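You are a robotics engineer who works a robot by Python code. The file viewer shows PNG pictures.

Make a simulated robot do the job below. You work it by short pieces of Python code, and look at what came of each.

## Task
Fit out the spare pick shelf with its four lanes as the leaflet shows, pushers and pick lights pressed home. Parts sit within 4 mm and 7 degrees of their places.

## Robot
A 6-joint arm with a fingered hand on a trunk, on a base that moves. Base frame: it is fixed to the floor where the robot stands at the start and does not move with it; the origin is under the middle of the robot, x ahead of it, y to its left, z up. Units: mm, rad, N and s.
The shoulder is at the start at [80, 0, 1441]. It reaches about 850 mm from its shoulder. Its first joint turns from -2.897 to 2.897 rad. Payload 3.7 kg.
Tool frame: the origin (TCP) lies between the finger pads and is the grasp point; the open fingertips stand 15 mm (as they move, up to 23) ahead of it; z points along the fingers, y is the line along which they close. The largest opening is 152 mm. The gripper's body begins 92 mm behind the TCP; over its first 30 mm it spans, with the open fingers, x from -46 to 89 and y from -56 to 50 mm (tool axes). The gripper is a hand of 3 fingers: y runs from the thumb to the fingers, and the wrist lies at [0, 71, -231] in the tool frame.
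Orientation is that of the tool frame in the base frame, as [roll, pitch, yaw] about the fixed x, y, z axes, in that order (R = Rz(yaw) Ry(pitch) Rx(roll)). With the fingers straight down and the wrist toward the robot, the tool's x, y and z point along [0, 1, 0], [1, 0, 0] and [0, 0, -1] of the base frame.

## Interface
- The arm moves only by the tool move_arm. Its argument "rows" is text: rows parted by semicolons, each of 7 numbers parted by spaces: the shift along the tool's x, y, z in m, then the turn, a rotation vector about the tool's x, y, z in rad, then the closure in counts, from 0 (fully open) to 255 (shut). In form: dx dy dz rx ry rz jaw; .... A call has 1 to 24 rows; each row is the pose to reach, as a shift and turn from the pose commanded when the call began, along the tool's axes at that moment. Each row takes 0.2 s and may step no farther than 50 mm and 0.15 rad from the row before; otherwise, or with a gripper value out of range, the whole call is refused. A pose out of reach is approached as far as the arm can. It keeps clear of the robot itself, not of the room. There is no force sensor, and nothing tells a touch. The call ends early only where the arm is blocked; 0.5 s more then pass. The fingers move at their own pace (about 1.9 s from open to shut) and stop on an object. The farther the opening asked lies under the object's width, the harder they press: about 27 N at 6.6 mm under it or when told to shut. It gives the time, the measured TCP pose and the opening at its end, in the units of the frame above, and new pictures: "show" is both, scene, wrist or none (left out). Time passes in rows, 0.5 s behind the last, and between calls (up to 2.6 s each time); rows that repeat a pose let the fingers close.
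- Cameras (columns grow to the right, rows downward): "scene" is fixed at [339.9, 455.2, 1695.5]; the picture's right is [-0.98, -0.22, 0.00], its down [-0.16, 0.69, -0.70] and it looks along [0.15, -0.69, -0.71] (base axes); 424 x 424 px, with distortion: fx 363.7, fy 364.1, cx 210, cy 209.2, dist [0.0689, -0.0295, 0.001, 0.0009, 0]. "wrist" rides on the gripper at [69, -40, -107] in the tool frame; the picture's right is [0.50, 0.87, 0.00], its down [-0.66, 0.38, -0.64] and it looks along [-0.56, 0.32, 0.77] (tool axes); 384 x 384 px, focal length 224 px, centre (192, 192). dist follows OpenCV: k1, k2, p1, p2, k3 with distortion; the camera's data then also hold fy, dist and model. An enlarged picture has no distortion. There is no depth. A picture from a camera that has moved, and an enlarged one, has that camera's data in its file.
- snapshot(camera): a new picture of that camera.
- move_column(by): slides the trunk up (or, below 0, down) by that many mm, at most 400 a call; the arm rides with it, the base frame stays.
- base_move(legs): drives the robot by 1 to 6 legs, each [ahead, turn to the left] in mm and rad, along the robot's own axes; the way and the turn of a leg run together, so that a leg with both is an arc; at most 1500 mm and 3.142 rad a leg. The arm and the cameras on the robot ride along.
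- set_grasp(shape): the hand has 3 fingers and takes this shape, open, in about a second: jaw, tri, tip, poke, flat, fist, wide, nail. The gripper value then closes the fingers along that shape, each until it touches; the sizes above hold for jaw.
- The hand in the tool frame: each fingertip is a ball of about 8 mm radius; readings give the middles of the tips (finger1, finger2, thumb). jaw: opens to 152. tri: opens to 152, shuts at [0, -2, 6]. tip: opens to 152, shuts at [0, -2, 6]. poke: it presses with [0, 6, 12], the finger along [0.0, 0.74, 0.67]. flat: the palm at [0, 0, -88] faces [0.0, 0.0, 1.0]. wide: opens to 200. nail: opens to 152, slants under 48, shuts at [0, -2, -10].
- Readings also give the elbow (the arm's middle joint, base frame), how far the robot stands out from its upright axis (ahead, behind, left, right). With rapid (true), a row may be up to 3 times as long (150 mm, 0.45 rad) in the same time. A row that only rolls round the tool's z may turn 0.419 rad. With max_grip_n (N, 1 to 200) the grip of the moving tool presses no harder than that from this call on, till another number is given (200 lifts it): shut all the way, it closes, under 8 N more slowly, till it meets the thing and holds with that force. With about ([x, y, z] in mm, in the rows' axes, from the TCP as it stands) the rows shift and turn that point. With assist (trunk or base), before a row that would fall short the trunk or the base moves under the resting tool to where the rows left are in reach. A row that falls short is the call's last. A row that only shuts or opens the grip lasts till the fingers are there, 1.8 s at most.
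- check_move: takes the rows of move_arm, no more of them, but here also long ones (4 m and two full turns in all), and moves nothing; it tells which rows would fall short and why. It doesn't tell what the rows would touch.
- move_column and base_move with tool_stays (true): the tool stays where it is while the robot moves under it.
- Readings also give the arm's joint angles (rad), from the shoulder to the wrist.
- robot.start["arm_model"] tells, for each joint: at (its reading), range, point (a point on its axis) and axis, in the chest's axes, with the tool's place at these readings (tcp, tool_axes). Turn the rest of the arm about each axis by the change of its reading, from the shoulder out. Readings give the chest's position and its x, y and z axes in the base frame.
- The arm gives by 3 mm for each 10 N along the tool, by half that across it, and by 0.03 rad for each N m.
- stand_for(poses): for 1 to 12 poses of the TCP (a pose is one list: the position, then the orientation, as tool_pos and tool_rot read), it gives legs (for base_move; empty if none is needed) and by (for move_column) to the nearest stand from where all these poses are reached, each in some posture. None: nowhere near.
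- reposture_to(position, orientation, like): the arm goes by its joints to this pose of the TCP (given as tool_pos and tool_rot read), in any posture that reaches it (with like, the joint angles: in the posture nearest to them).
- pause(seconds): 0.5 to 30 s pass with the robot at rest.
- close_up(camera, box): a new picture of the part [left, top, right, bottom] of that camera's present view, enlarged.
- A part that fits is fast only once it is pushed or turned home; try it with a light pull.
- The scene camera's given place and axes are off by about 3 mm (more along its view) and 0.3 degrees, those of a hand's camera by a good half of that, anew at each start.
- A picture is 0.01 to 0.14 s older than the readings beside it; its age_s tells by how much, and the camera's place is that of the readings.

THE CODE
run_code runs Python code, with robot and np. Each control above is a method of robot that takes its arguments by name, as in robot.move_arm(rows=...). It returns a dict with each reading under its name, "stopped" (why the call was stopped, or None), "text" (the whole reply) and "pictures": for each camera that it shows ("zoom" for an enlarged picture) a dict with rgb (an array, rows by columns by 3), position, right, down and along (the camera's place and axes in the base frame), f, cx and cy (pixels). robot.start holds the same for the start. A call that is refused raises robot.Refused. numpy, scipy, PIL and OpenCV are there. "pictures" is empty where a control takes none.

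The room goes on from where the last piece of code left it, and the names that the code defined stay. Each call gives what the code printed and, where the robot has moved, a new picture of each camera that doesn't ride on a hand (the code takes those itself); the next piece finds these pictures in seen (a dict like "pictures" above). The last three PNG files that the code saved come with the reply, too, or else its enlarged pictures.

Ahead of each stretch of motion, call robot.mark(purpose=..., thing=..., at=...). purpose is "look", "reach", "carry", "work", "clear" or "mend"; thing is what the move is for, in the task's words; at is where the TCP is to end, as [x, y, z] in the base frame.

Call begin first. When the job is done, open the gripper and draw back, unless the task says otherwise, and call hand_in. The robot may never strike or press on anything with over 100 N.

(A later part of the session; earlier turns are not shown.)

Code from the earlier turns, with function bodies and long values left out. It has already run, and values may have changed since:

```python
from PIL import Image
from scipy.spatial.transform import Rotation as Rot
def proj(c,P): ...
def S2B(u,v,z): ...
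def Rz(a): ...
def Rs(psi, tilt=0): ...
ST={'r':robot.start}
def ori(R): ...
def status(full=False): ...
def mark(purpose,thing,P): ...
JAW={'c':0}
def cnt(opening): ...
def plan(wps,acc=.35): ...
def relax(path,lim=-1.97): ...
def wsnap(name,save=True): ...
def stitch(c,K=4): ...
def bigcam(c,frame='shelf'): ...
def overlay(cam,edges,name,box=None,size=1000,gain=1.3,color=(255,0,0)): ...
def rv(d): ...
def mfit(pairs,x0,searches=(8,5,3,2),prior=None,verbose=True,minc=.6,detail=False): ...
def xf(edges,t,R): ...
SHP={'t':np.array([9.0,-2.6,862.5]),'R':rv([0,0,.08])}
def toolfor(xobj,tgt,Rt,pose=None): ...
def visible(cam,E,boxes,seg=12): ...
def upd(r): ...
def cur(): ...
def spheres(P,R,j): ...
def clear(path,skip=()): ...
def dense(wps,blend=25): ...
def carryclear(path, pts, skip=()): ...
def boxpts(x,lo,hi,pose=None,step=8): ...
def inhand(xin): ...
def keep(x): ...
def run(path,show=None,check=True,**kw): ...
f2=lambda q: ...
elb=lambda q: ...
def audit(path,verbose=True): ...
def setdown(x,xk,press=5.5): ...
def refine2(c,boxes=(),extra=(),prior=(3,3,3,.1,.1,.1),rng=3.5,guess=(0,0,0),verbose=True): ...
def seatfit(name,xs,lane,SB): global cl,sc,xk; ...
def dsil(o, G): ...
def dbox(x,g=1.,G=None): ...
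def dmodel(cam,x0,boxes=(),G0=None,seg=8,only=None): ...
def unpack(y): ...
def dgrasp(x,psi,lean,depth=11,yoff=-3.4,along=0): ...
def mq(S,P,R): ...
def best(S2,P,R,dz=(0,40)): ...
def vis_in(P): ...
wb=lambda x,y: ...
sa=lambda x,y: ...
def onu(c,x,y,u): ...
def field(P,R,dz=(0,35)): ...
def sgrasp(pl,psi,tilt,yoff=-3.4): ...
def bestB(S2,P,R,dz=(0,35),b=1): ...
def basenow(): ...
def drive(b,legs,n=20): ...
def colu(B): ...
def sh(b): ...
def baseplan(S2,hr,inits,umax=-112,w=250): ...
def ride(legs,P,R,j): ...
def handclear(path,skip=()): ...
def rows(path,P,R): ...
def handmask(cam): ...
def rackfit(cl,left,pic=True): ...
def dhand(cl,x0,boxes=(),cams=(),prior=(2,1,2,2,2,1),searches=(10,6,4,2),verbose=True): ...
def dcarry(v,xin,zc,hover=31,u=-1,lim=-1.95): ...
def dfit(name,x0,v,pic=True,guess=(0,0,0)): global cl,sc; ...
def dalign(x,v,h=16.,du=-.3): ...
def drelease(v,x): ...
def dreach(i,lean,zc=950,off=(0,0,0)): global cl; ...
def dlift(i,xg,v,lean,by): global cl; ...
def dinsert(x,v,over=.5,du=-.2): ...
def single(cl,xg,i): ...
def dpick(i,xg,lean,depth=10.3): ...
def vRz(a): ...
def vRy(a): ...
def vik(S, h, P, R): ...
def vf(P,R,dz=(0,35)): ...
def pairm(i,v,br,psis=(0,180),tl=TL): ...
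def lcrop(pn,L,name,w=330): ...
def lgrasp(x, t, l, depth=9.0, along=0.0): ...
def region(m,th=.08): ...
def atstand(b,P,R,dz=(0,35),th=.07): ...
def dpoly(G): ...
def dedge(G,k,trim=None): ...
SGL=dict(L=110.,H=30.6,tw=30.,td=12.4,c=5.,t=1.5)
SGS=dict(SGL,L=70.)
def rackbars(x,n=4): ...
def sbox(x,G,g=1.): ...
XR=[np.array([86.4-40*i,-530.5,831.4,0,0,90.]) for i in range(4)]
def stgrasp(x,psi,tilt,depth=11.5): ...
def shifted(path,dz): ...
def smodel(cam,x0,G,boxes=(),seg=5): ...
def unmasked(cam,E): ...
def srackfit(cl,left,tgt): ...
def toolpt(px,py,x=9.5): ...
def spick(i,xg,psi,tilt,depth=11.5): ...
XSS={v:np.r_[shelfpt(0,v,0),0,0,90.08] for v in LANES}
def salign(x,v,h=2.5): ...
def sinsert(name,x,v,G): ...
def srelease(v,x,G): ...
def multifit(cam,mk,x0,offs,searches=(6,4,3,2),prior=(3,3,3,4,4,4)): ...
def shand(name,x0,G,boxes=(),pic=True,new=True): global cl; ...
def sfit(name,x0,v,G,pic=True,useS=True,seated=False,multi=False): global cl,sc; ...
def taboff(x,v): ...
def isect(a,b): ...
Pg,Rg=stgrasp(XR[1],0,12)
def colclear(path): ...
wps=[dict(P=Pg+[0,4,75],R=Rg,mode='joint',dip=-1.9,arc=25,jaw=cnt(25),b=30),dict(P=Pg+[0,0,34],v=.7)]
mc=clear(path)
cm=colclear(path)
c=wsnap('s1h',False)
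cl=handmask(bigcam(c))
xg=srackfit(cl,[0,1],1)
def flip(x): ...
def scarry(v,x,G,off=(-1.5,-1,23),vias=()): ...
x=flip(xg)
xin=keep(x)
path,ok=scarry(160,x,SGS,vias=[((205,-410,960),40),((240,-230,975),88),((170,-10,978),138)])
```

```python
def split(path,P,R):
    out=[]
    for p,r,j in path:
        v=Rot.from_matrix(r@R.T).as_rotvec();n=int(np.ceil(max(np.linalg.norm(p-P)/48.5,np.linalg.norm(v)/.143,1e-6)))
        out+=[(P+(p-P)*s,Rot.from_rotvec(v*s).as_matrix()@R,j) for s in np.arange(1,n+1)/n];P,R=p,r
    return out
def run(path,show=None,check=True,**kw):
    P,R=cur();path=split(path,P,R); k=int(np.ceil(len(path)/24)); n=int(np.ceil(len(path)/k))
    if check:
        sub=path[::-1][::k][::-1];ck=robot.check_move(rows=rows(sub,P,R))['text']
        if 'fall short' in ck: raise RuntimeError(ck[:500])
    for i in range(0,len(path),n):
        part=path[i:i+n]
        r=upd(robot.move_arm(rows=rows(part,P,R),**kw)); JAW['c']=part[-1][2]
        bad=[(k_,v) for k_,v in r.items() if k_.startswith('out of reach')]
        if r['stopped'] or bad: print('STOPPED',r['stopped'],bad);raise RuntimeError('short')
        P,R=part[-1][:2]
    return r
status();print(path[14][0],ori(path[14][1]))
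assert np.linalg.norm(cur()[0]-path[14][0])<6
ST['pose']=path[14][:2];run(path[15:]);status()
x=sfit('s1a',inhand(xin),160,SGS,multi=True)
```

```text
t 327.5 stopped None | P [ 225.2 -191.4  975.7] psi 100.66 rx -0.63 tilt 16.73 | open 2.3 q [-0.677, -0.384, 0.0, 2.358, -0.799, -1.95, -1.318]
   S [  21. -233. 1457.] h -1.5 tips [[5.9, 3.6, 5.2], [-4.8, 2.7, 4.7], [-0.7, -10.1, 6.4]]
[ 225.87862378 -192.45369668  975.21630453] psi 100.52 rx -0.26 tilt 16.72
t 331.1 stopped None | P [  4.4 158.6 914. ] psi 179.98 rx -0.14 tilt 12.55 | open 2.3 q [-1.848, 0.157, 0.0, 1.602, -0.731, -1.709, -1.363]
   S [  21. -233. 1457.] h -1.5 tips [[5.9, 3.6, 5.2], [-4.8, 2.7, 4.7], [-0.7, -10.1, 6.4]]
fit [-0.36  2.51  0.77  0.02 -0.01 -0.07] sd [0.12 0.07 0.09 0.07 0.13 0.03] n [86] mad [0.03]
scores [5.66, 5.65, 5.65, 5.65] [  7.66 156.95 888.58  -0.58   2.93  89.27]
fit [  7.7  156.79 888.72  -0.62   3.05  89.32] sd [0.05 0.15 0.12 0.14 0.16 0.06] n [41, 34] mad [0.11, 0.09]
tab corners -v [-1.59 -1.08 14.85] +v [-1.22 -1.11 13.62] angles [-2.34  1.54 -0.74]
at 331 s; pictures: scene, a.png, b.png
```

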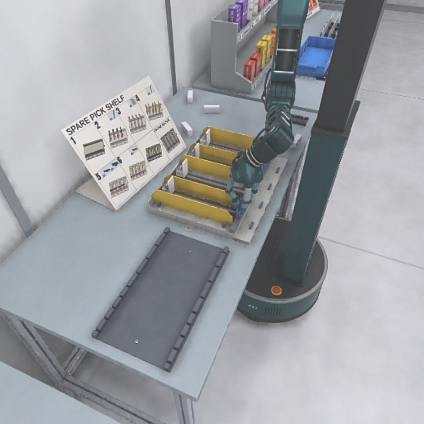

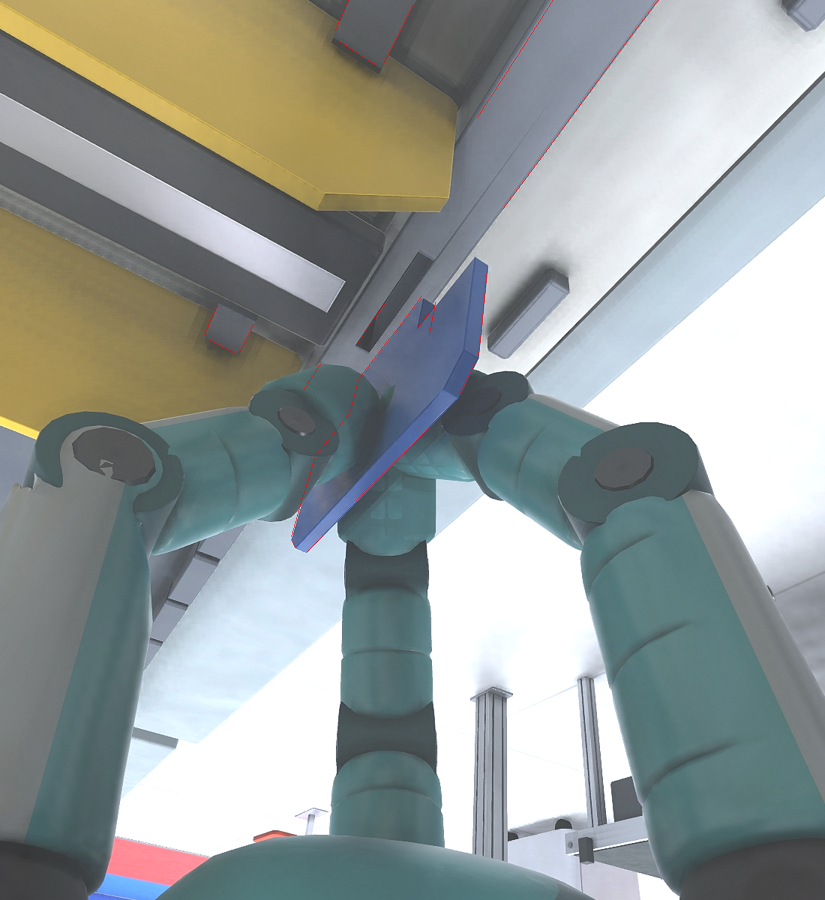

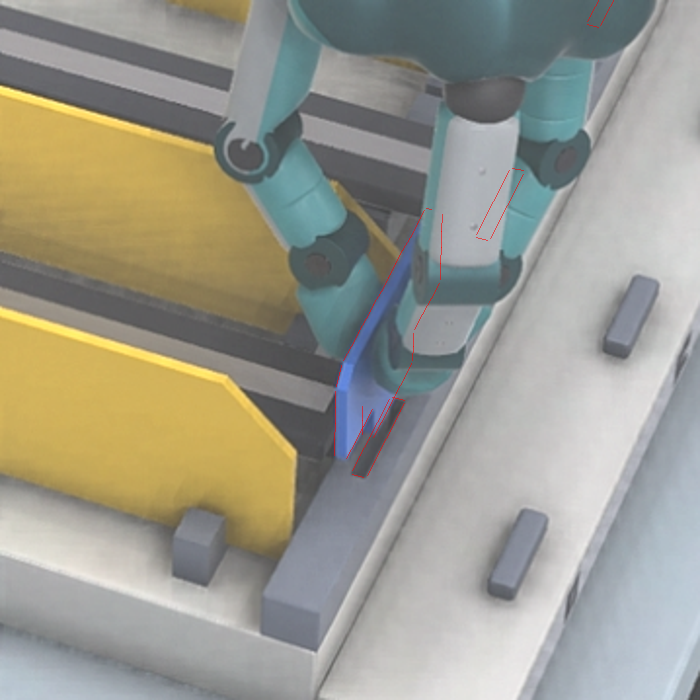

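```python
xin=keep(x);salign(x,160)
x=sfit('s1b',inhand(xin),160,SGS);o=taboff(x,160)
if np.abs(o[:,0]).max()<.38 and np.abs(o[:,1]).max()<.5: x,ok=sinsert('s1',x,160,SGS)
```

```text
rows 3 min margin 0.32 at 0 elbow min 1.58 body 60 at 0 max dq 0.03 zmin 901 end q [-1.87  0.12  0.    1.58 -0.76 -1.65 -1.3 ]
t 332.1 stopped None | P [  3.2 157.2 901.7] psi 181.09 rx 1.52 tilt 14.79 | open 2.3 q [-1.873, 0.129, 0.0, 1.573, -0.766, -1.646, -1.304]
   S [  21. -232. 1457.] h -1.5 tips [[5.9, 3.6, 5.2], [-4.8, 2.7, 4.7], [-0.7, -10.1, 6.4]]
fit [-2.5   1.67  1.17 -0.02  0.08  0.07] sd [0.1  0.05 0.07 0.07 0.12 0.04] n [100] mad [0.05]
scores [6.32, 6.32, 6.32, 6.32] [  9.36 157.2  876.14  -0.3   -0.23  90.29]
fit [  9.33 157.2  875.97  -0.47  -0.19  90.34] sd [0.06 0.18 0.13 0.22 0.19 0.08] n [32, 33] mad [0.08, 0.1]
tab corners -v [ 0.71 -0.24  1.51] +v [ 0.57 -0.24  1.42] angles [-0.18 -0.42  0.26]
at 332 s; pictures: scene, a.png, b.png
```

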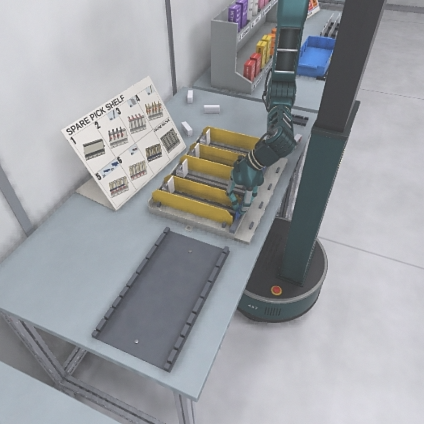

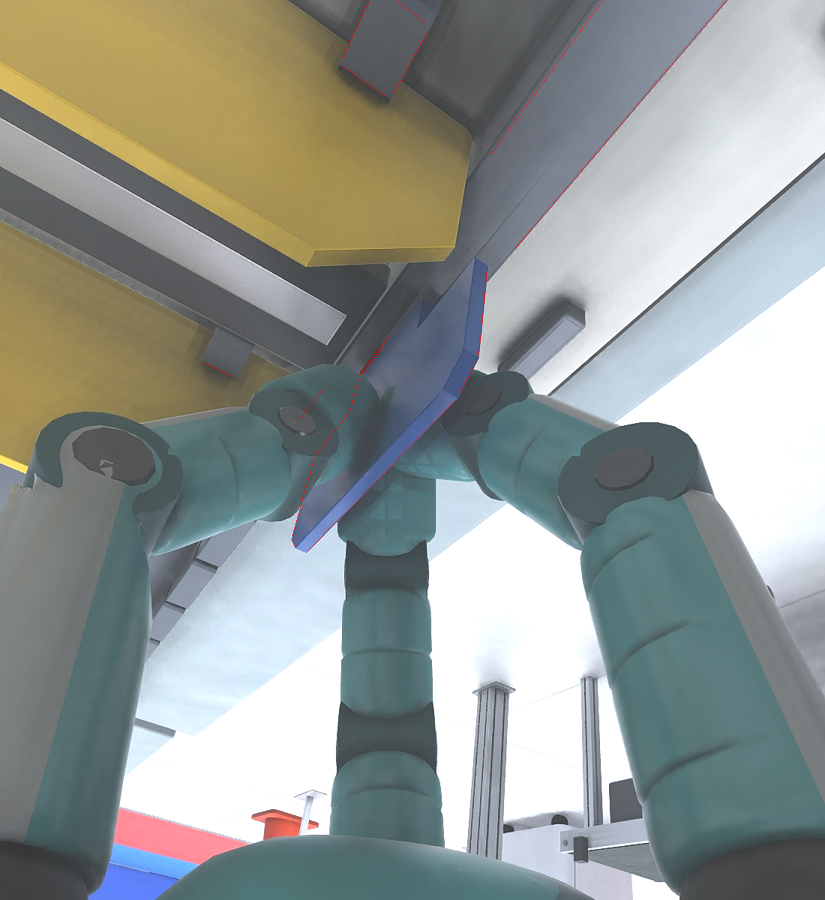

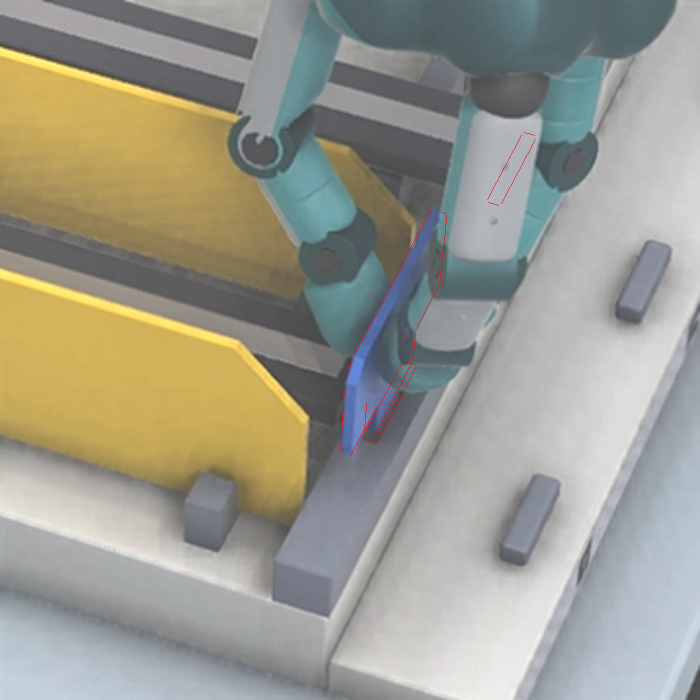

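```python
def sinsert(name,x,v,G):
    xin=keep(x);Pt,Rt=toolfor(x,XSS[v][:3],rv(x[3:]));P,R=cur();h=P[2]-Pt[2]
    run([(Pt+[0,0,k],Rt,255) for k in (h,h-.8,(h+8.2)/2-.4,9)]);status()
    x=sfit(name+'i',inhand(xin),v,G,seated=True);zz=x[2]-862.5
    if zz>10.7: print('NOT IN',zz);return x,False
    xin=keep(x);P,R=cur();run([(P+[0,0,-k],R,255) for k in (2.5,zz-2.5,zz+.6)]);status()
    x=sfit(name+'c',inhand(xin),v,G,seated=True);return x,True
x,ok=sinsert('s1',x,160,SGS)
```

```text
t 333.0 stopped None | P [  3.2 156.5 899.3] psi 180.89 rx 1.63 tilt 14.84 | open 2.4 q [-1.874, 0.129, 0.0, 1.564, -0.766, -1.641, -1.295]
   S [  21. -233. 1457.] h -1.5 tips [[5.9, 3.6, 5.2], [-4.8, 2.7, 4.7], [-0.7, -10.1, 6.4]]
fit [-1.43  0.97  0.68 -0.04  0.07 -0.11] sd [0.09 0.05 0.07 0.07 0.12 0.04] n [100] mad [0.06]
scores [6.17, 6.17, 6.16, 6.16] [  8.37 157.2  874.31  -0.4   -0.3   90.27]
fit [  8.31 157.28 874.24  -0.35  -0.27  90.27] sd [0.07 0.16 0.12 0.16 0.17 0.06] n [36, 33] mad [0.08, 0.15]
tab corners -v [-0.34 -0.13 -0.25] +v [-0.44 -0.13 -0.28] angles [-0.05 -0.4   0.19]
NOT IN 11.736347732843114
at 333 s; pictures: scene, a.png, b.png
```

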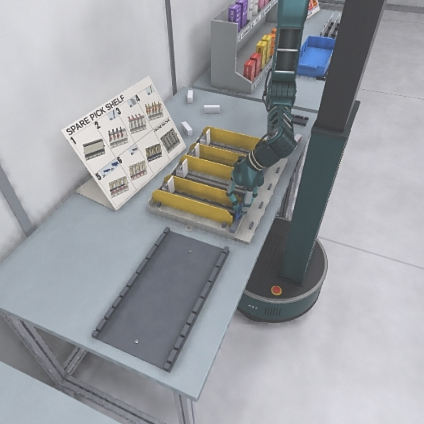

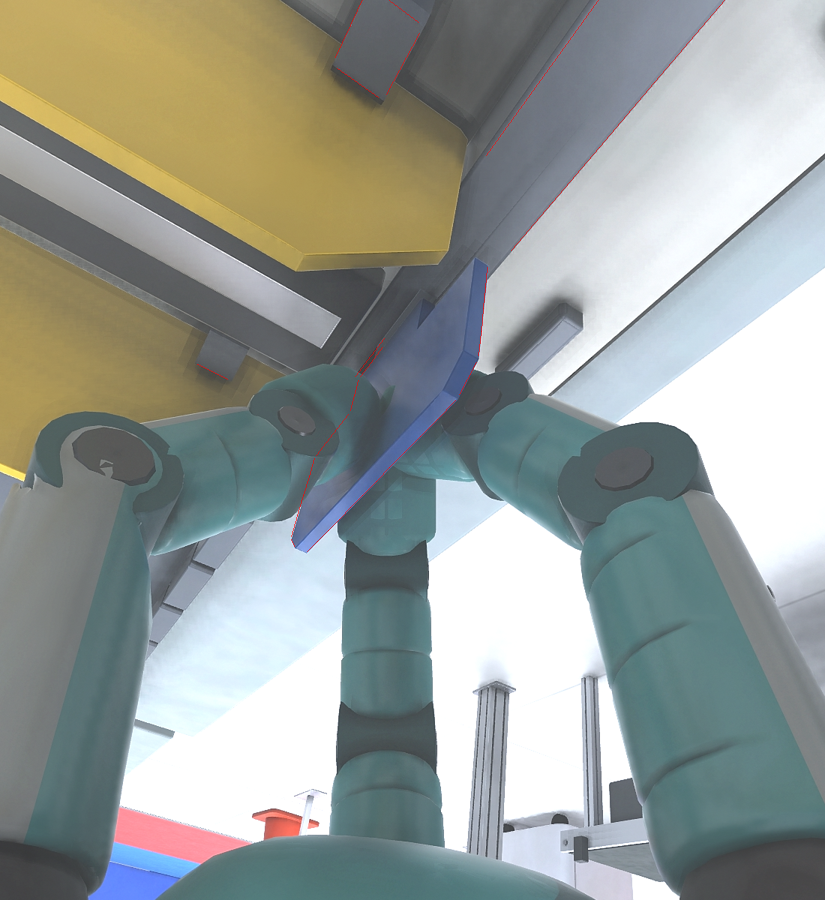

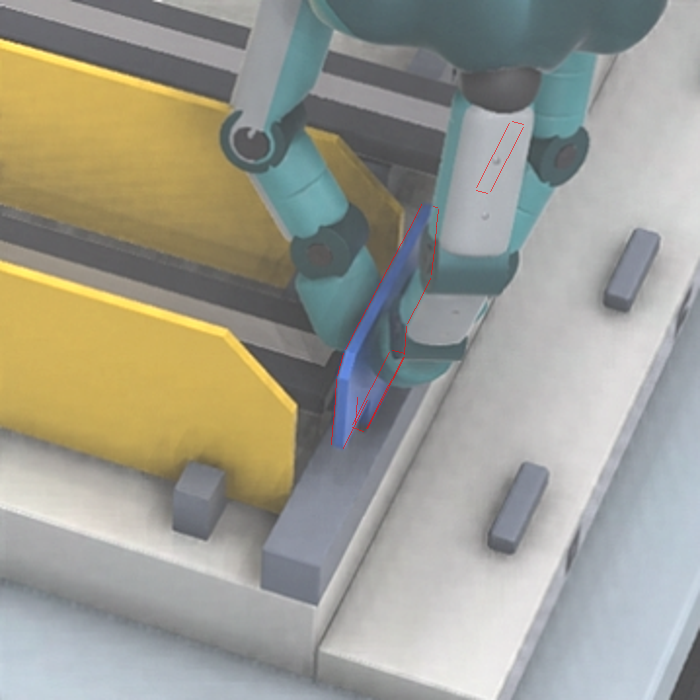

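```python
q=proj(cl,XSS[160][:3]+[0,-8,0])[0]/4
z=robot.close_up(camera='wrist',box=[int(q[0])-24,int(q[1])-24,int(q[0])+24,int(q[1])+24])['pictures']['zoom']
im=z['rgb'].astype(float);im=np.clip((im-np.percentile(im,1))/(np.percentile(im,70)-np.percentile(im,1))*200,0,255).astype(np.uint8);Image.fromarray(im).resize((900,900),Image.BICUBIC).save('a.png')
q=proj(dict(robot.start['pictures']['scene']),S2B(*(XSS[160][:3]+[0,8,2])))[0]
z=robot.close_up(camera='scene',box=[int(q[0])-10,int(q[1])-10,int(q[0])+10,int(q[1])+10])['pictures']['zoom'];Image.fromarray(np.clip(z['rgb']*1.5,0,255).astype(np.uint8)).resize((800,800),Image.BICUBIC).save('b.png')
```

```text
at 333 s; pictures: a.png, b.png
```

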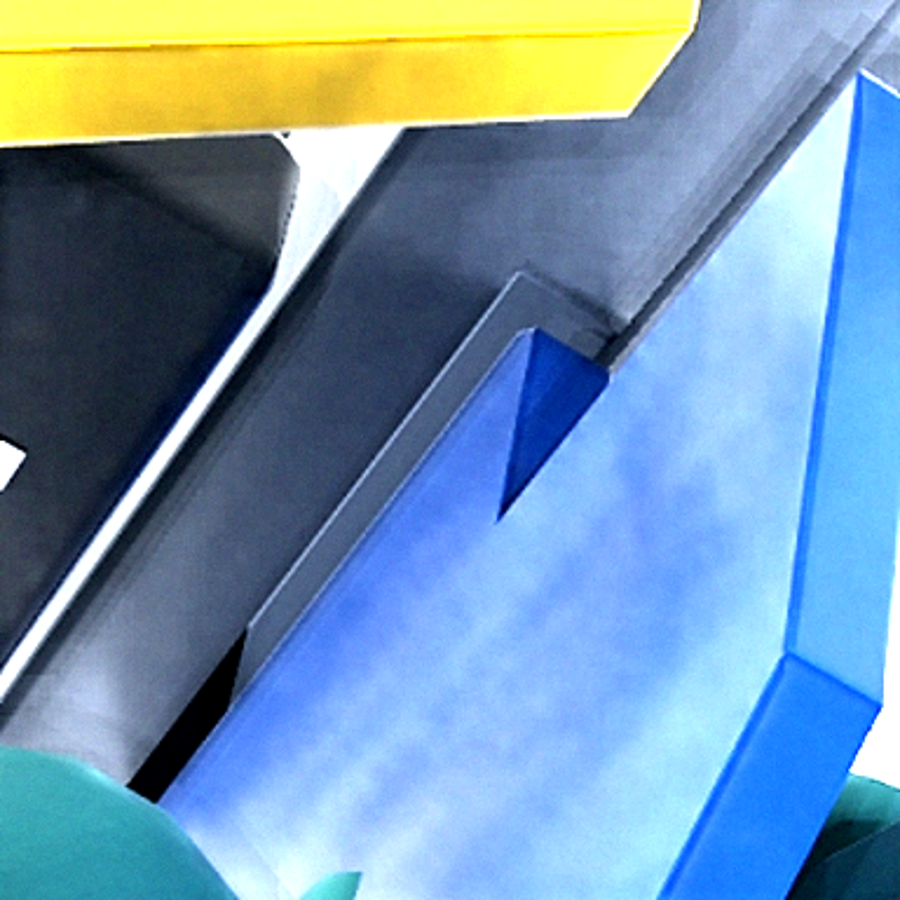

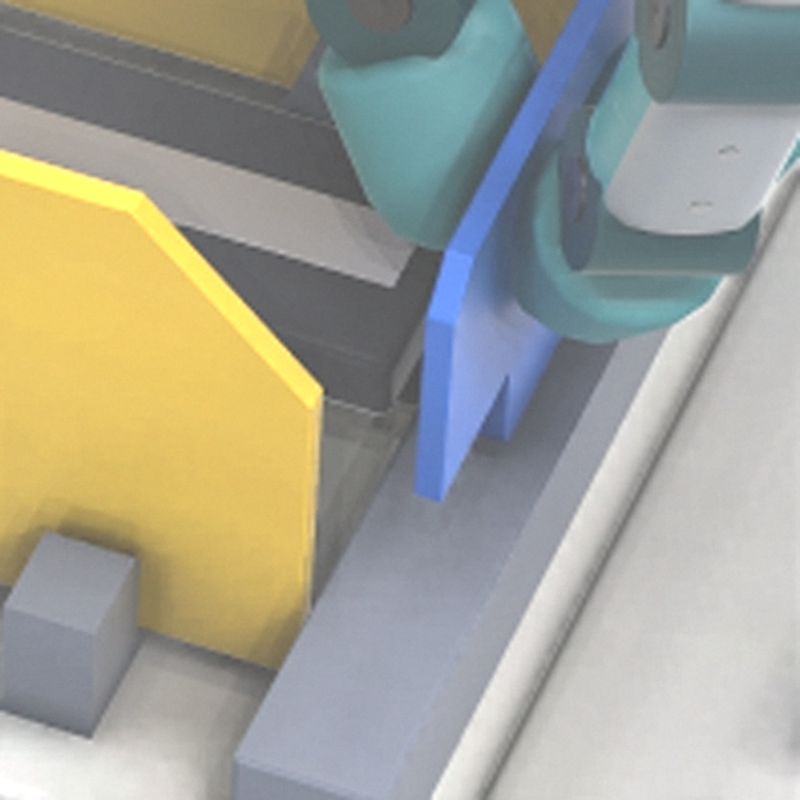

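```python
mark('mend','stop',cur()[0]-[0,0,12])
xin=keep(x);P,R=cur();d=np.array([.9,-.3,0])
run([(P+[0,0,3],R,255),(P+d+[0,0,3],R,255),(P+d+[0,0,1.5],R,255),(P+d+[0,0,0],R,255)]);status()
x=sfit('s1i2',inhand(xin)-[0,0,1,0,0,0],160,SGS,seated=True,multi=True,pic=False)
def slotzoom(v,name='a'):
    q=proj(cl,XSS[v][:3]+[0,-8,0])[0]/4
    z=robot.close_up(camera='wrist',box=[int(q[0])-24,int(q[1])-24,int(q[0])+24,int(q[1])+24])['pictures']['zoom']
    im=z['rgb'].astype(float);im=np.clip((im-np.percentile(im,1))/(np.percentile(im,70)-np.percentile(im,1))*200,0,255).astype(np.uint8);Image.fromarray(im).resize((900,900),Image.BICUBIC).save(name+'.png')
slotzoom(160)
```

```text
t 334.2 stopped None | P [  4.7 156.2 898.5] psi 180.89 rx 1.63 tilt 14.79 | open 2.4 q [-1.873, 0.127, 0.0, 1.562, -0.766, -1.637, -1.295]
   S [  21. -232. 1457.] h -1.5 tips [[5.9, 3.6, 5.2], [-4.8, 2.7, 4.7], [-0.7, -10.1, 6.4]]
fit [-0.69  1.    1.3  -0.07  0.03 -0.09] sd [0.09 0.05 0.07 0.07 0.12 0.04] n [101] mad [0.03]
scores [6.48, 6.48, 6.47, 6.46] [  8.6  158.13 871.98   0.35  -0.68  90.  ]
fit [  9.06 157.   872.78  -0.26  -0.38  90.29] sd [0.09 0.17 0.13 0.2  0.2  0.07] n [31, 34] mad [0.14, 0.16]
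tab corners -v [ 0.42 -0.38 -1.74] +v [ 0.31 -0.38 -1.7 ] angles [ 0.08 -0.41  0.21]
at 334 s; pictures: scene, a.png
```

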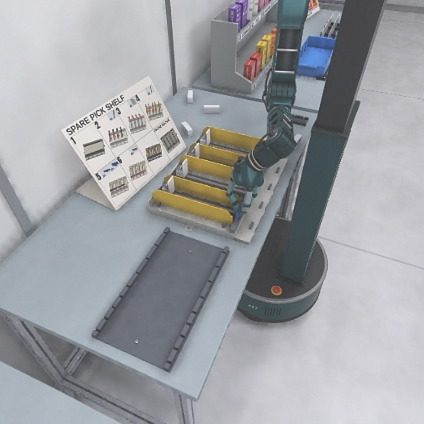

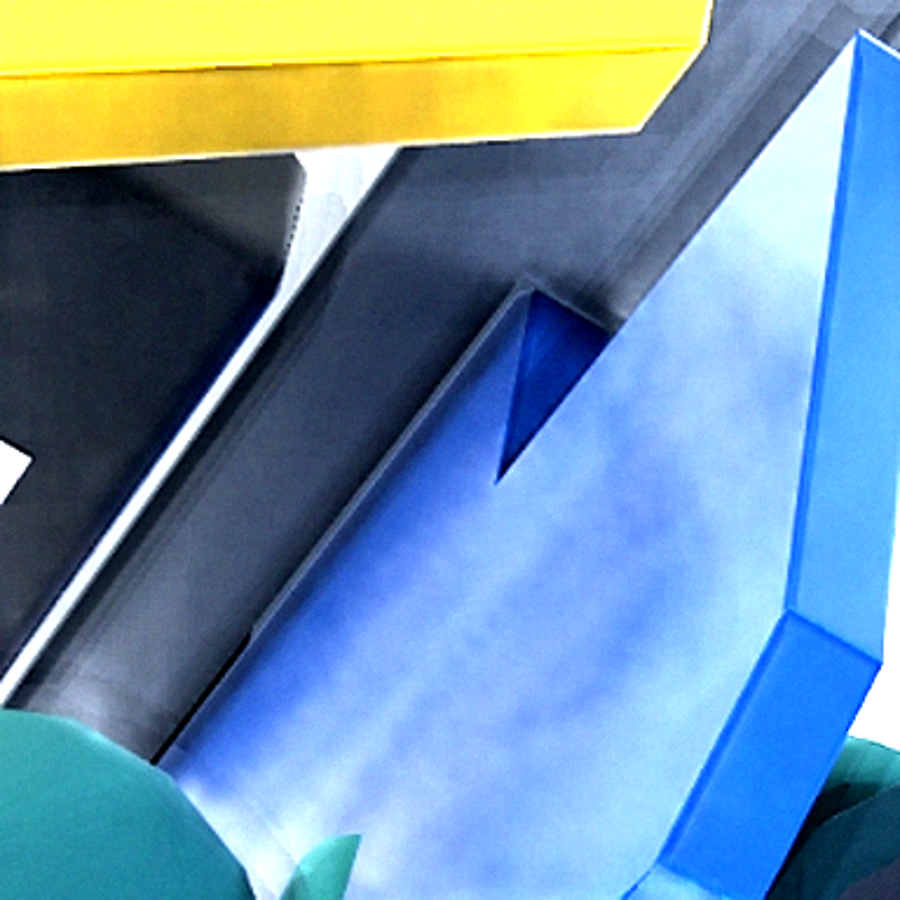

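```python
mark('carry','stop',cur()[0]-[0,0,10.3])
xin=keep(x);zz=x[2]-862.5;P,R=cur();run([(P+[0,0,-k],R,255) for k in (2.5,zz-2.5,zz+.6)]);status()
x=sfit('s1c',inhand(xin),160,SGS,seated=True,multi=True)
```

```text
t 335.0 stopped None | P [  3.5 156.4 887.9] psi 180.89 rx 1.63 tilt 14.79 | open 2.4 q [-1.873, 0.131, 0.0, 1.518, -0.764, -1.607, -1.265]
   S [  21. -233. 1457.] h -1.5 tips [[5.9, 3.6, 5.2], [-4.8, 2.7, 4.7], [-0.7, -10.1, 6.4]]
fit [-1.75  1.01  1.28 -0.03  0.1  -0.12] sd [0.06 0.04 0.07 0.06 0.11 0.04] n [115] mad [0.05]
scores [6.21, 6.2, 6.13, 6.13] [  8.55 157.86 861.83   0.22  -0.23  90.12]
fit [  8.87 157.19 862.29  -0.2   -0.16  90.28] sd [0.13 0.2  0.13 0.23 0.2  0.06] n [32, 23] mad [0.07, 0.16]
tab corners -v [  0.19  -0.22 -12.21] +v [  0.09  -0.22 -12.22] angles [-0.02 -0.23  0.2 ]
at 335 s; pictures: scene, a.png, b.png
```

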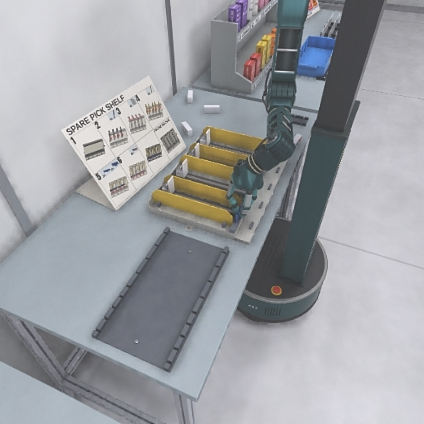

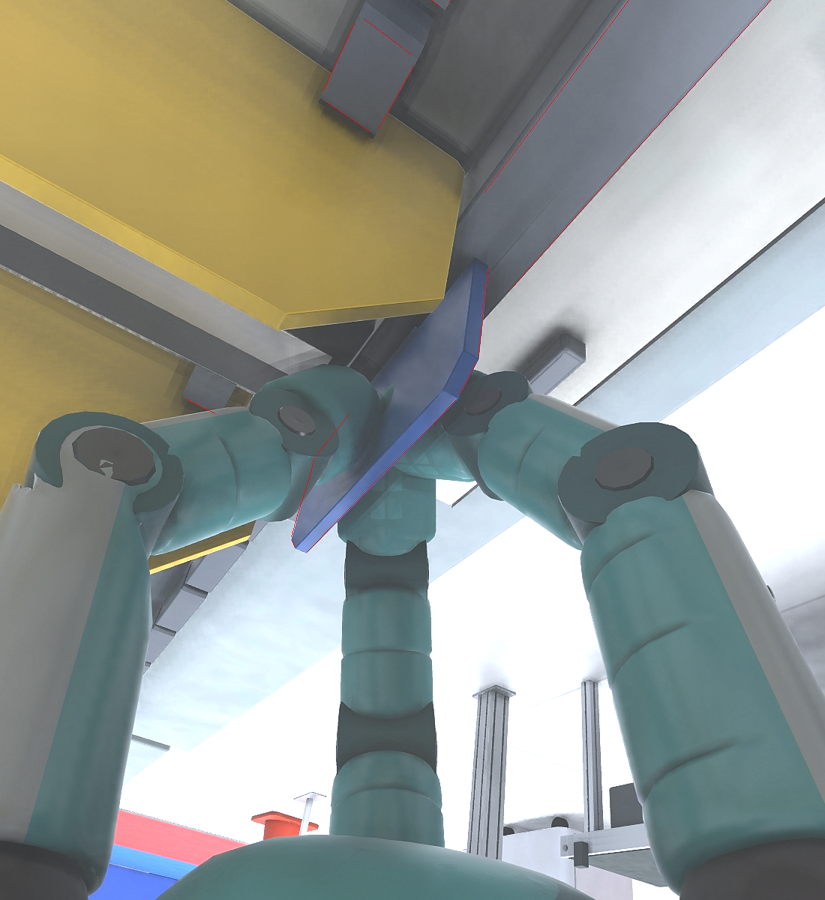

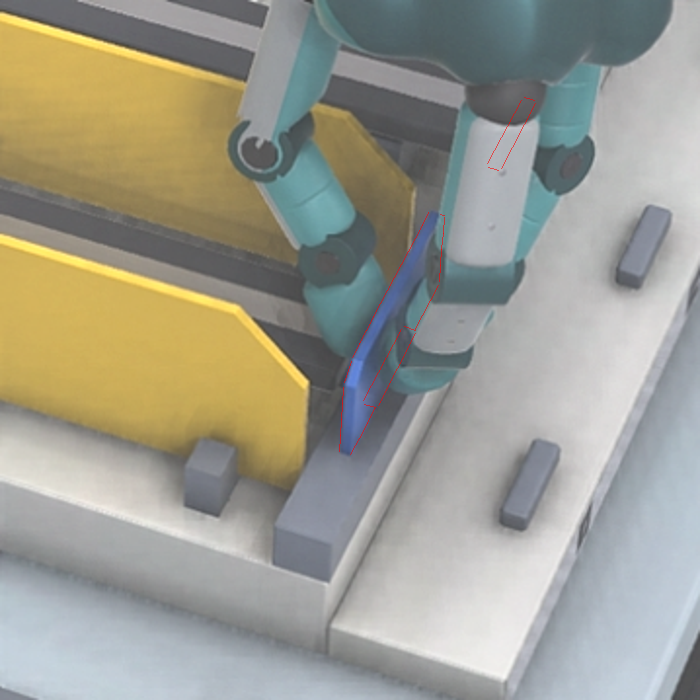

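```python
srelease(160,x,SGS)
Pg,Rg=stgrasp(XR[0],0,12);P,R=cur()
wps=[dict(P=P+[0,0,62],b=28),dict(P=(172,-10,958),R=Rs(138,12),b=90),dict(P=(248,-230,966),R=Rs(88,12),b=90),dict(P=(215,-420,935),R=Rs(38,12),b=80),dict(P=Pg+[6,3,58],R=Rg,b=20,jaw=cnt(25)),dict(P=Pg+[0,0,33],v=.7)]
path=relax(plan(wps),-1.95);ok=audit(path);mc=clear(path[2:]);cm=colclear(path);assert ok and mc>8 and cm>20
mark('reach','stop',Pg)
run(path);status()
c=wsnap('s0h',False);stitch(c);cl=handmask(bigcam(c))
xg=srackfit(cl,[0],0);print(xg)
```

```text
t 336.3 stopped None | P [  3.4 157.1 889.5] psi 180.93 rx 1.68 tilt 14.85 | open 29.4 q [-1.874, 0.131, 0.0, 1.522, -0.766, -1.609, -1.267]
   S [  22. -234. 1458.] h -1.5 tips [[17.7, 10.2, 6.2], [-18.5, 10.1, 5.8], [0.0, -22.6, 5.3]]
rows 28 min margin 0.06 at 17 elbow min 1.55 body 12 at 14 max dq 0.17 zmin 890 end q [ 1.03 -0.05  0.    1.75 -0.73 -1.85 -1.14]
clearance [('st0', (13, 25, 0)), ('pu-140', (21, 10, 5)), ('dv120', (27, 0, 0)), ('dv0', (30, 5, 0))]
hand to column 131
t 344.5 stopped None | P [  89.6 -529.1  886.9] psi 359.74 rx 0.26 tilt 11.80 | open 25.6 q [1.033, -0.038, 0.0, 1.735, -0.726, -1.848, -1.133]
   S [  22. -234. 1458.] h -1.5 tips [[18.3, 10.0, 5.3], [-18.2, 10.1, 6.6], [-0.1, -20.9, 5.1]]
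fit [-0.58 -0.26 -0.92  0.1 ] sd [0.04 0.09 0.16 0.03] n [88] mad [0.16]
[  85.8204807  -530.76317736  830.47862404    0.            0.           90.10119605]
at 344 s; pictures: scene, a.png
```

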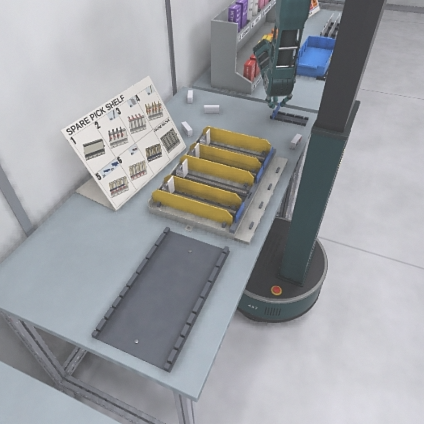

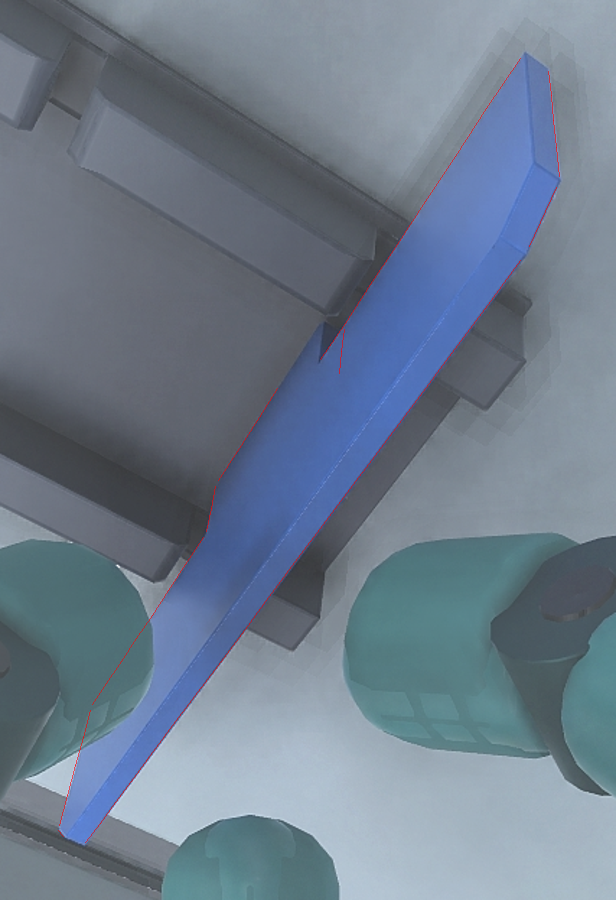

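```python
spick(0,xg,0,12,depth=11);x=shand('s0g',xg,SGL,rackbars(xg),pic=False);assert np.abs(x[:3]-xg[:3]).max()<2.5
x=flip(xg);xin=keep(x)
path,ok=scarry(60,x,SGL,off=(-1,-1,21),vias=[((225,-410,965),40),((250,-240,990),86),((165,-45,982),138)]);assert ok
mark('carry','stop',path[-1][0]-[0,0,21])
run(path);status()
x=sfit('s0a',inhand(xin),60,SGL,multi=True)
```

```text
rows 5 min margin 0.17 at 0 elbow min 1.62 body 94 at 1 max dq 0.03 zmin 856 end q [ 1.04 -0.04  0.    1.62 -0.71 -1.75 -1.06]
t 347.1 stopped None | P [  89.6 -530.3  857.2] psi 0.36 rx 0.03 tilt 12.38 | open 3.4 q [1.035, -0.04, 0.0, 1.62, -0.71, -1.747, -1.058]
   S [  22. -234. 1458.] h -1.5 tips [[6.1, 2.8, 5.2], [-4.9, 2.8, 4.9], [0.1, -9.7, 5.1]]
scores [6.1, 6.1, 6.1, 6.1] [  86.37 -530.12  832.97   -0.13   -1.01   89.72]
[  4.1820746   55.91123445 910.22137596] psi 180.34 rx 0.03 tilt 12.38
rows 29 min margin 0.06 at 23 elbow min 1.65 body 7 at 13 max dq 0.16 zmin 865 end q [-1.95 -0.12  0.    1.91 -0.74 -1.79 -1.31]
clearance [('trk60', (24, 26, 10)), ('rail', (31, 26, 0)), ('dv0', (34, 26, 1)), ('sp-40', (40, 26, 1))]
carried [('trk60', (8, 25)), ('rail', (9, 25)), ('dv0', (9, 23)), ('sp-40', (9, 24))]
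hand to column 57
t 354.7 stopped None | P [  3.4  55.4 911.5] psi 180.47 rx -0.03 tilt 12.32 | open 3.8 q [-1.95, -0.126, 0.0, 1.916, -0.745, -1.799, -1.318]
   S [  20. -233. 1456.] h -1.5 tips [[4.7, 2.8, 5.2], [-4.9, 2.8, 4.9], [0.1, -9.7, 5.1]]
fit [-2.18  1.07 -0.36  0.4  -0.12  0.2 ] sd [0.11 0.08 0.15 0.08 0.13 0.03] n [74] mad [0.13]
scores [6.95, 6.95, 6.95, 6.93] [  8.65  55.23 884.23   1.17   0.16  89.84]
fit [  8.41  55.48 883.5    1.07   0.02  89.83] sd [0.04 0.11 0.11 0.11 0.13 0.05] n [81, 52] mad [0.11, 0.12]
tab corners -v [-0.72 -1.77  8.83] +v [-0.59 -1.77  9.18] angles [ 0.67  0.69 -0.25]
at 355 s; pictures: scene, a.png, b.png
```

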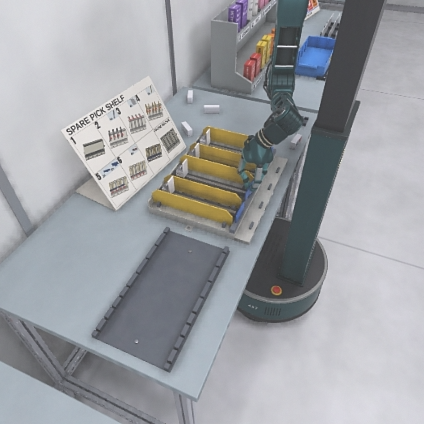

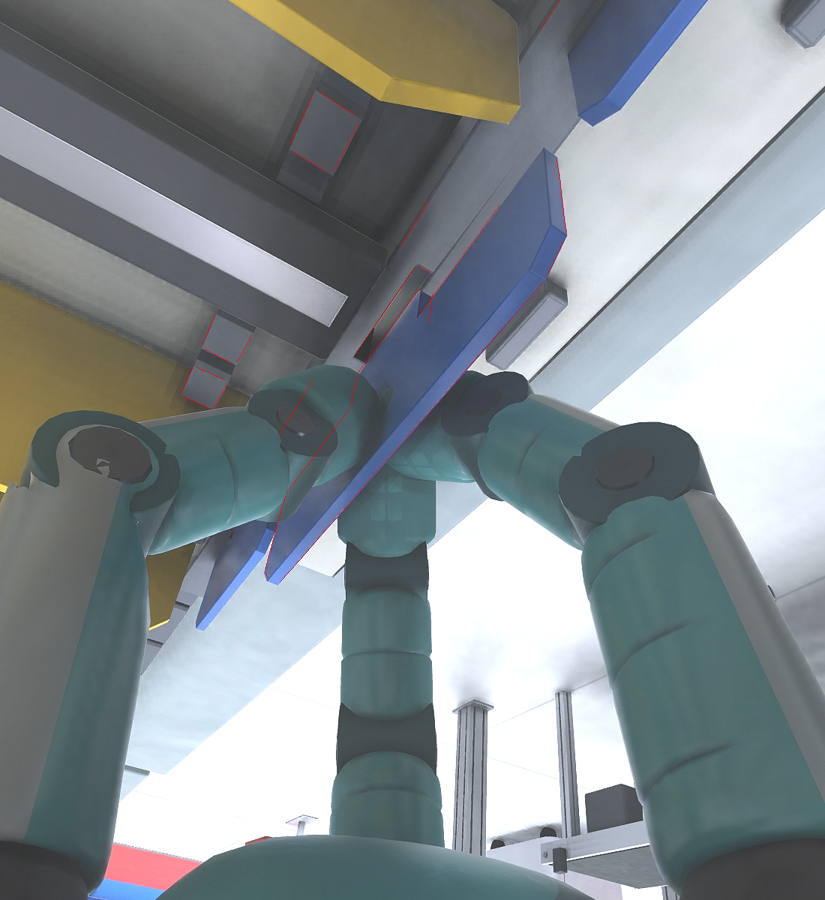

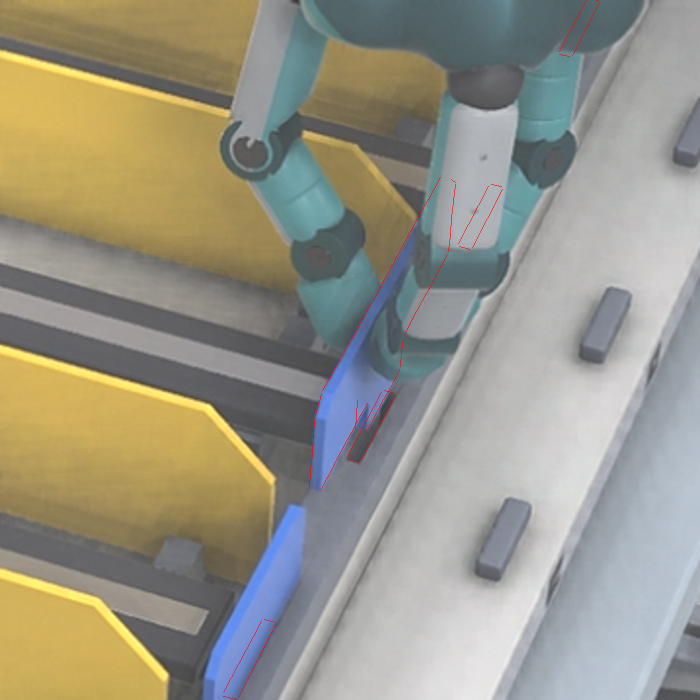

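```python
def slotfit(v,x,G):
    E=xf([((2.1,v-15,0),(2.1,v+14,0)),((-1.8,v-15.9,0),(1.8,v-15.9,0)),((-2.1,v-15,0),(-2.1,v+14,0))],SHP['t'],SHP['R'])
    E=visible(cl,E,sbox(x,G,.6),seg=1.8)
    y=mfit([(cl,lambda y:xf(E,np.r_[y,0],np.eye(3)))],[0.,0.],searches=(6,4,3),prior=[3,3],minc=.3);return y,xf(E,np.r_[y,0],np.eye(3))
y,E=slotfit(60,x,SGL)
xin=keep(x);xc=x.copy();xc[:2]-=y;salign(xc,60,3.)
x=sfit('s0b',inhand(xin),60,SGL,pic=False);y,E=slotfit(60,x,SGL);print('tab - slot',(taboff(x,60)[:,:2]-y).round(2))
q=proj(cl,XSS[60][:3]+[0,-8,0])[0].astype(int);overlay(cl,E+smodel(cl,x,SGL)(x),'a',box=[q[0]-96,q[1]-96,q[0]+96,q[1]+96],size=900,gain=1.7);slotzoom(60,'b')
```

```text
fit [0.17 0.18] sd [0.03 0.13] n [34] mad [0.63]
rows 3 min margin 0.21 at 0 elbow min 1.89 body 85 at 2 max dq 0.02 zmin 906 end q [-1.94 -0.12  0.    1.89 -0.75 -1.79 -1.33]
t 355.5 stopped None | P [  3.4  57.7 905.2] psi 180.20 rx 0.70 tilt 12.15 | open 3.8 q [-1.953, -0.117, 0.0, 1.883, -0.752, -1.789, -1.306]
   S [  20. -233. 1456.] h -1.5 tips [[4.7, 2.8, 5.2], [-4.9, 2.8, 4.9], [0.1, -9.7, 5.1]]
fit [-2.44  1.88 -1.49  0.05 -0.03 -0.1 ] sd [0.1  0.08 0.15 0.09 0.13 0.03] n [63] mad [0.22]
scores [6.19, 6.16, 6.09, 5.7] [  9.39  56.61 879.31   0.59  -0.59  89.93]
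fit [  9.02  56.94 878.17   0.32  -0.68  89.98] sd [0.04 0.12 0.12 0.12 0.14 0.06] n [83, 43] mad [0.1, 0.23]
tab corners -v [ 0.13 -0.32  3.5 ] +v [ 0.18 -0.33  3.83] angles [ 0.64 -0.22 -0.1 ]
fit [-0.01 -0.2 ] sd [0.02 0.13] n [33] mad [0.11]
tab - slot [[ 0.14 -0.12]
 [ 0.19 -0.12]]
at 356 s; pictures: scene, a.png, b.png
```

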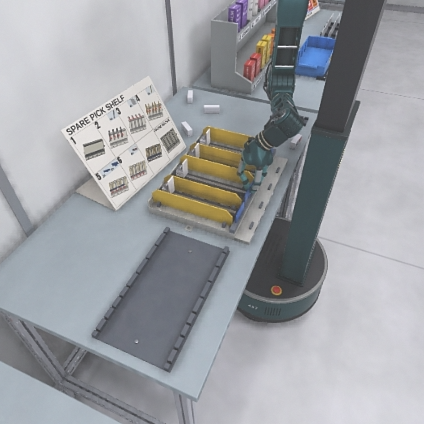

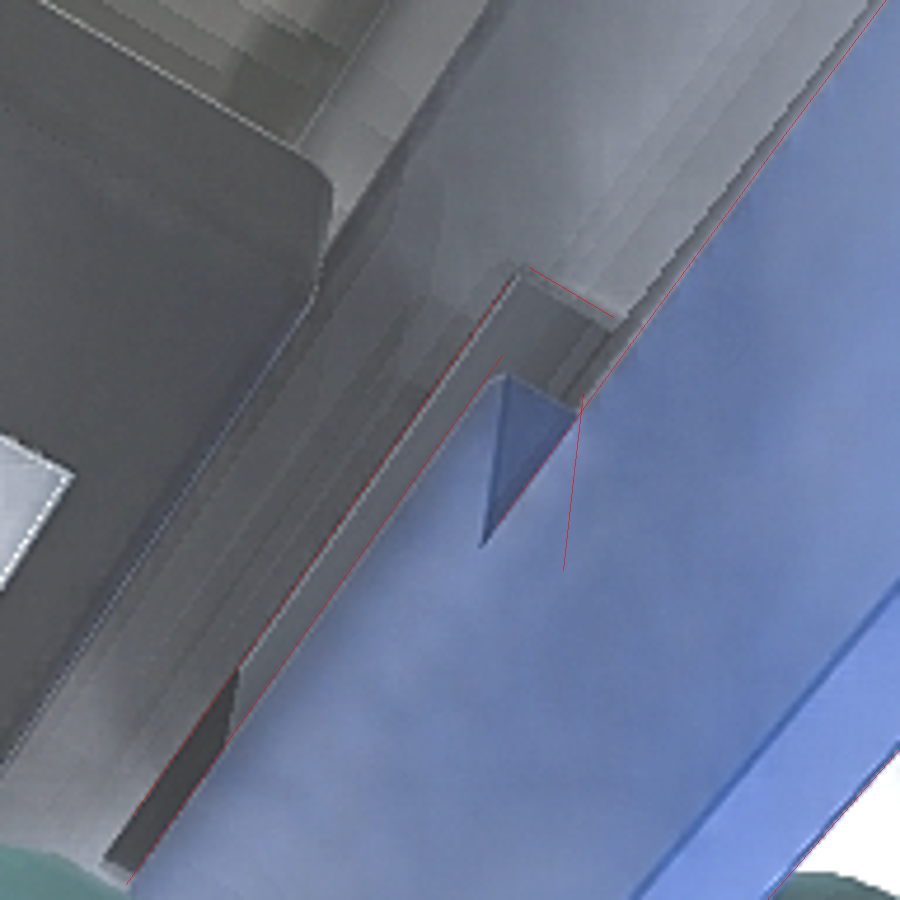

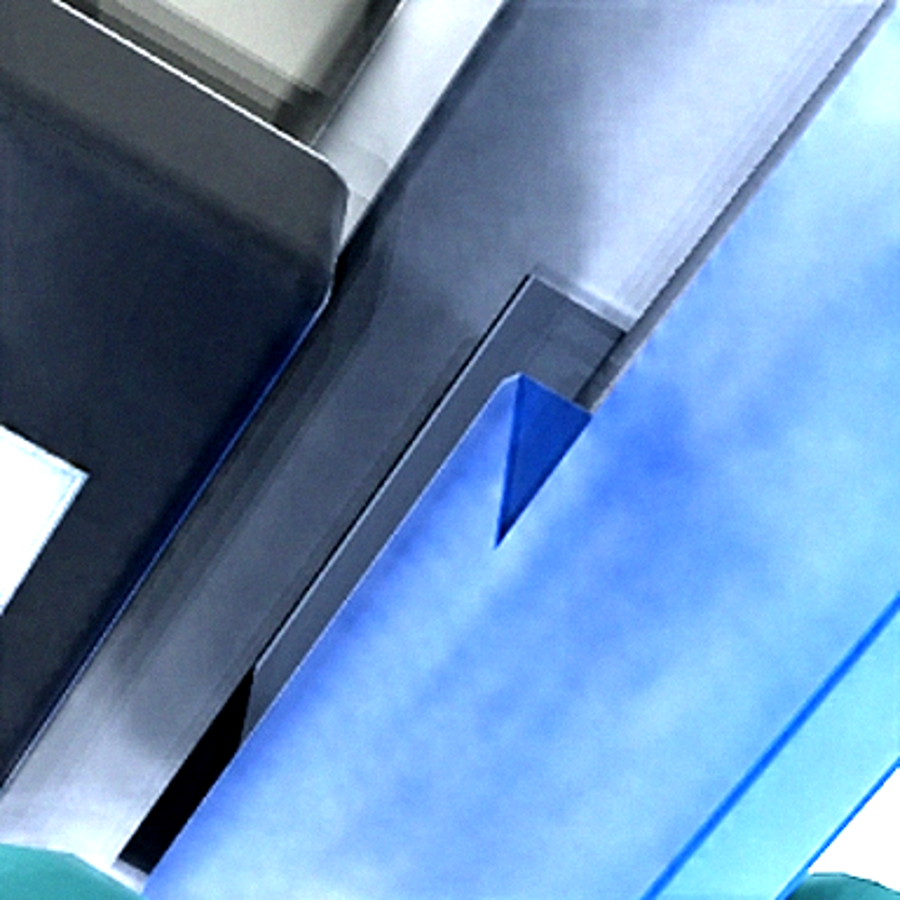

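```python
xc=x.copy();xin=keep(x);P,R=cur();h=x[2]-862.5
run([(P+[0,0,-k],R,255) for k in (1.5,4,h-9)]);status()
x=sfit('s0i',inhand(xin),60,SGL,seated=True,pic=False);zz=x[2]-862.5
if zz<10.7:
    xin=keep(x);P,R=cur();run([(P+[0,0,-k],R,255) for k in (2.5,zz-2.5,zz+.8)]);status()
    x=sfit('s0c',inhand(xin),60,SGL,seated=True,multi=True)
else: slotzoom(60)
```

```text
t 356.5 stopped None | P [  5.1  57.6 898.5] psi 180.14 rx 0.70 tilt 12.15 | open 3.8 q [-1.953, -0.119, 0.0, 1.857, -0.749, -1.77, -1.286]
   S [  20. -233. 1456.] h -1.5 tips [[4.7, 2.8, 5.2], [-4.9, 2.8, 4.9], [0.1, -9.7, 5.1]]
fit [-0.76  1.07  0.85 -0.01 -0.   -0.1 ] sd [0.09 0.05 0.15 0.1  0.14 0.04] n [43] mad [0.05]
scores [6.71, 6.71, 6.71, 6.02] [  9.39  57.54 870.18   0.8   -0.73  89.79]
fit [  9.44  57.37 870.37   0.71  -0.56  89.86] sd [0.04 0.1  0.12 0.1  0.12 0.05] n [69, 40] mad [0.07, 0.1]
tab corners -v [ 0.44  0.14 -4.34] +v [ 0.56  0.14 -3.92] angles [ 0.81  0.1  -0.21]
t 357.4 stopped None | P [  4.1  57.6 890.1] psi 180.20 rx 0.70 tilt 12.15 | open 3.8 q [-1.951, -0.117, 0.0, 1.826, -0.744, -1.745, -1.265]
   S [  20. -233. 1456.] h -1.5 tips [[5.7, 2.9, 3.5], [-4.9, 2.8, 4.9], [0.1, -9.7, 5.1]]
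fit [-2.06  2.1  -1.01  0.12 -0.1  -0.15] sd [0.08 0.04 0.11 0.09 0.13 0.04] n [62] mad [0.18]
scores [6.31, 6.23, 6.23, 6.23] [  8.67  57.   863.22   1.49   0.65  89.73]
fit [  8.75  57.01 863.14   1.38   0.46  89.71] sd [0.07 0.13 0.15 0.13 0.15 0.06] n [60, 20] mad [0.12, 0.36]
tab corners -v [ -0.51  -0.27 -11.51] +v [ -0.32  -0.27 -11.2 ] angles [ 0.58  1.17 -0.36]
at 357 s; pictures: scene, a.png, b.png
```

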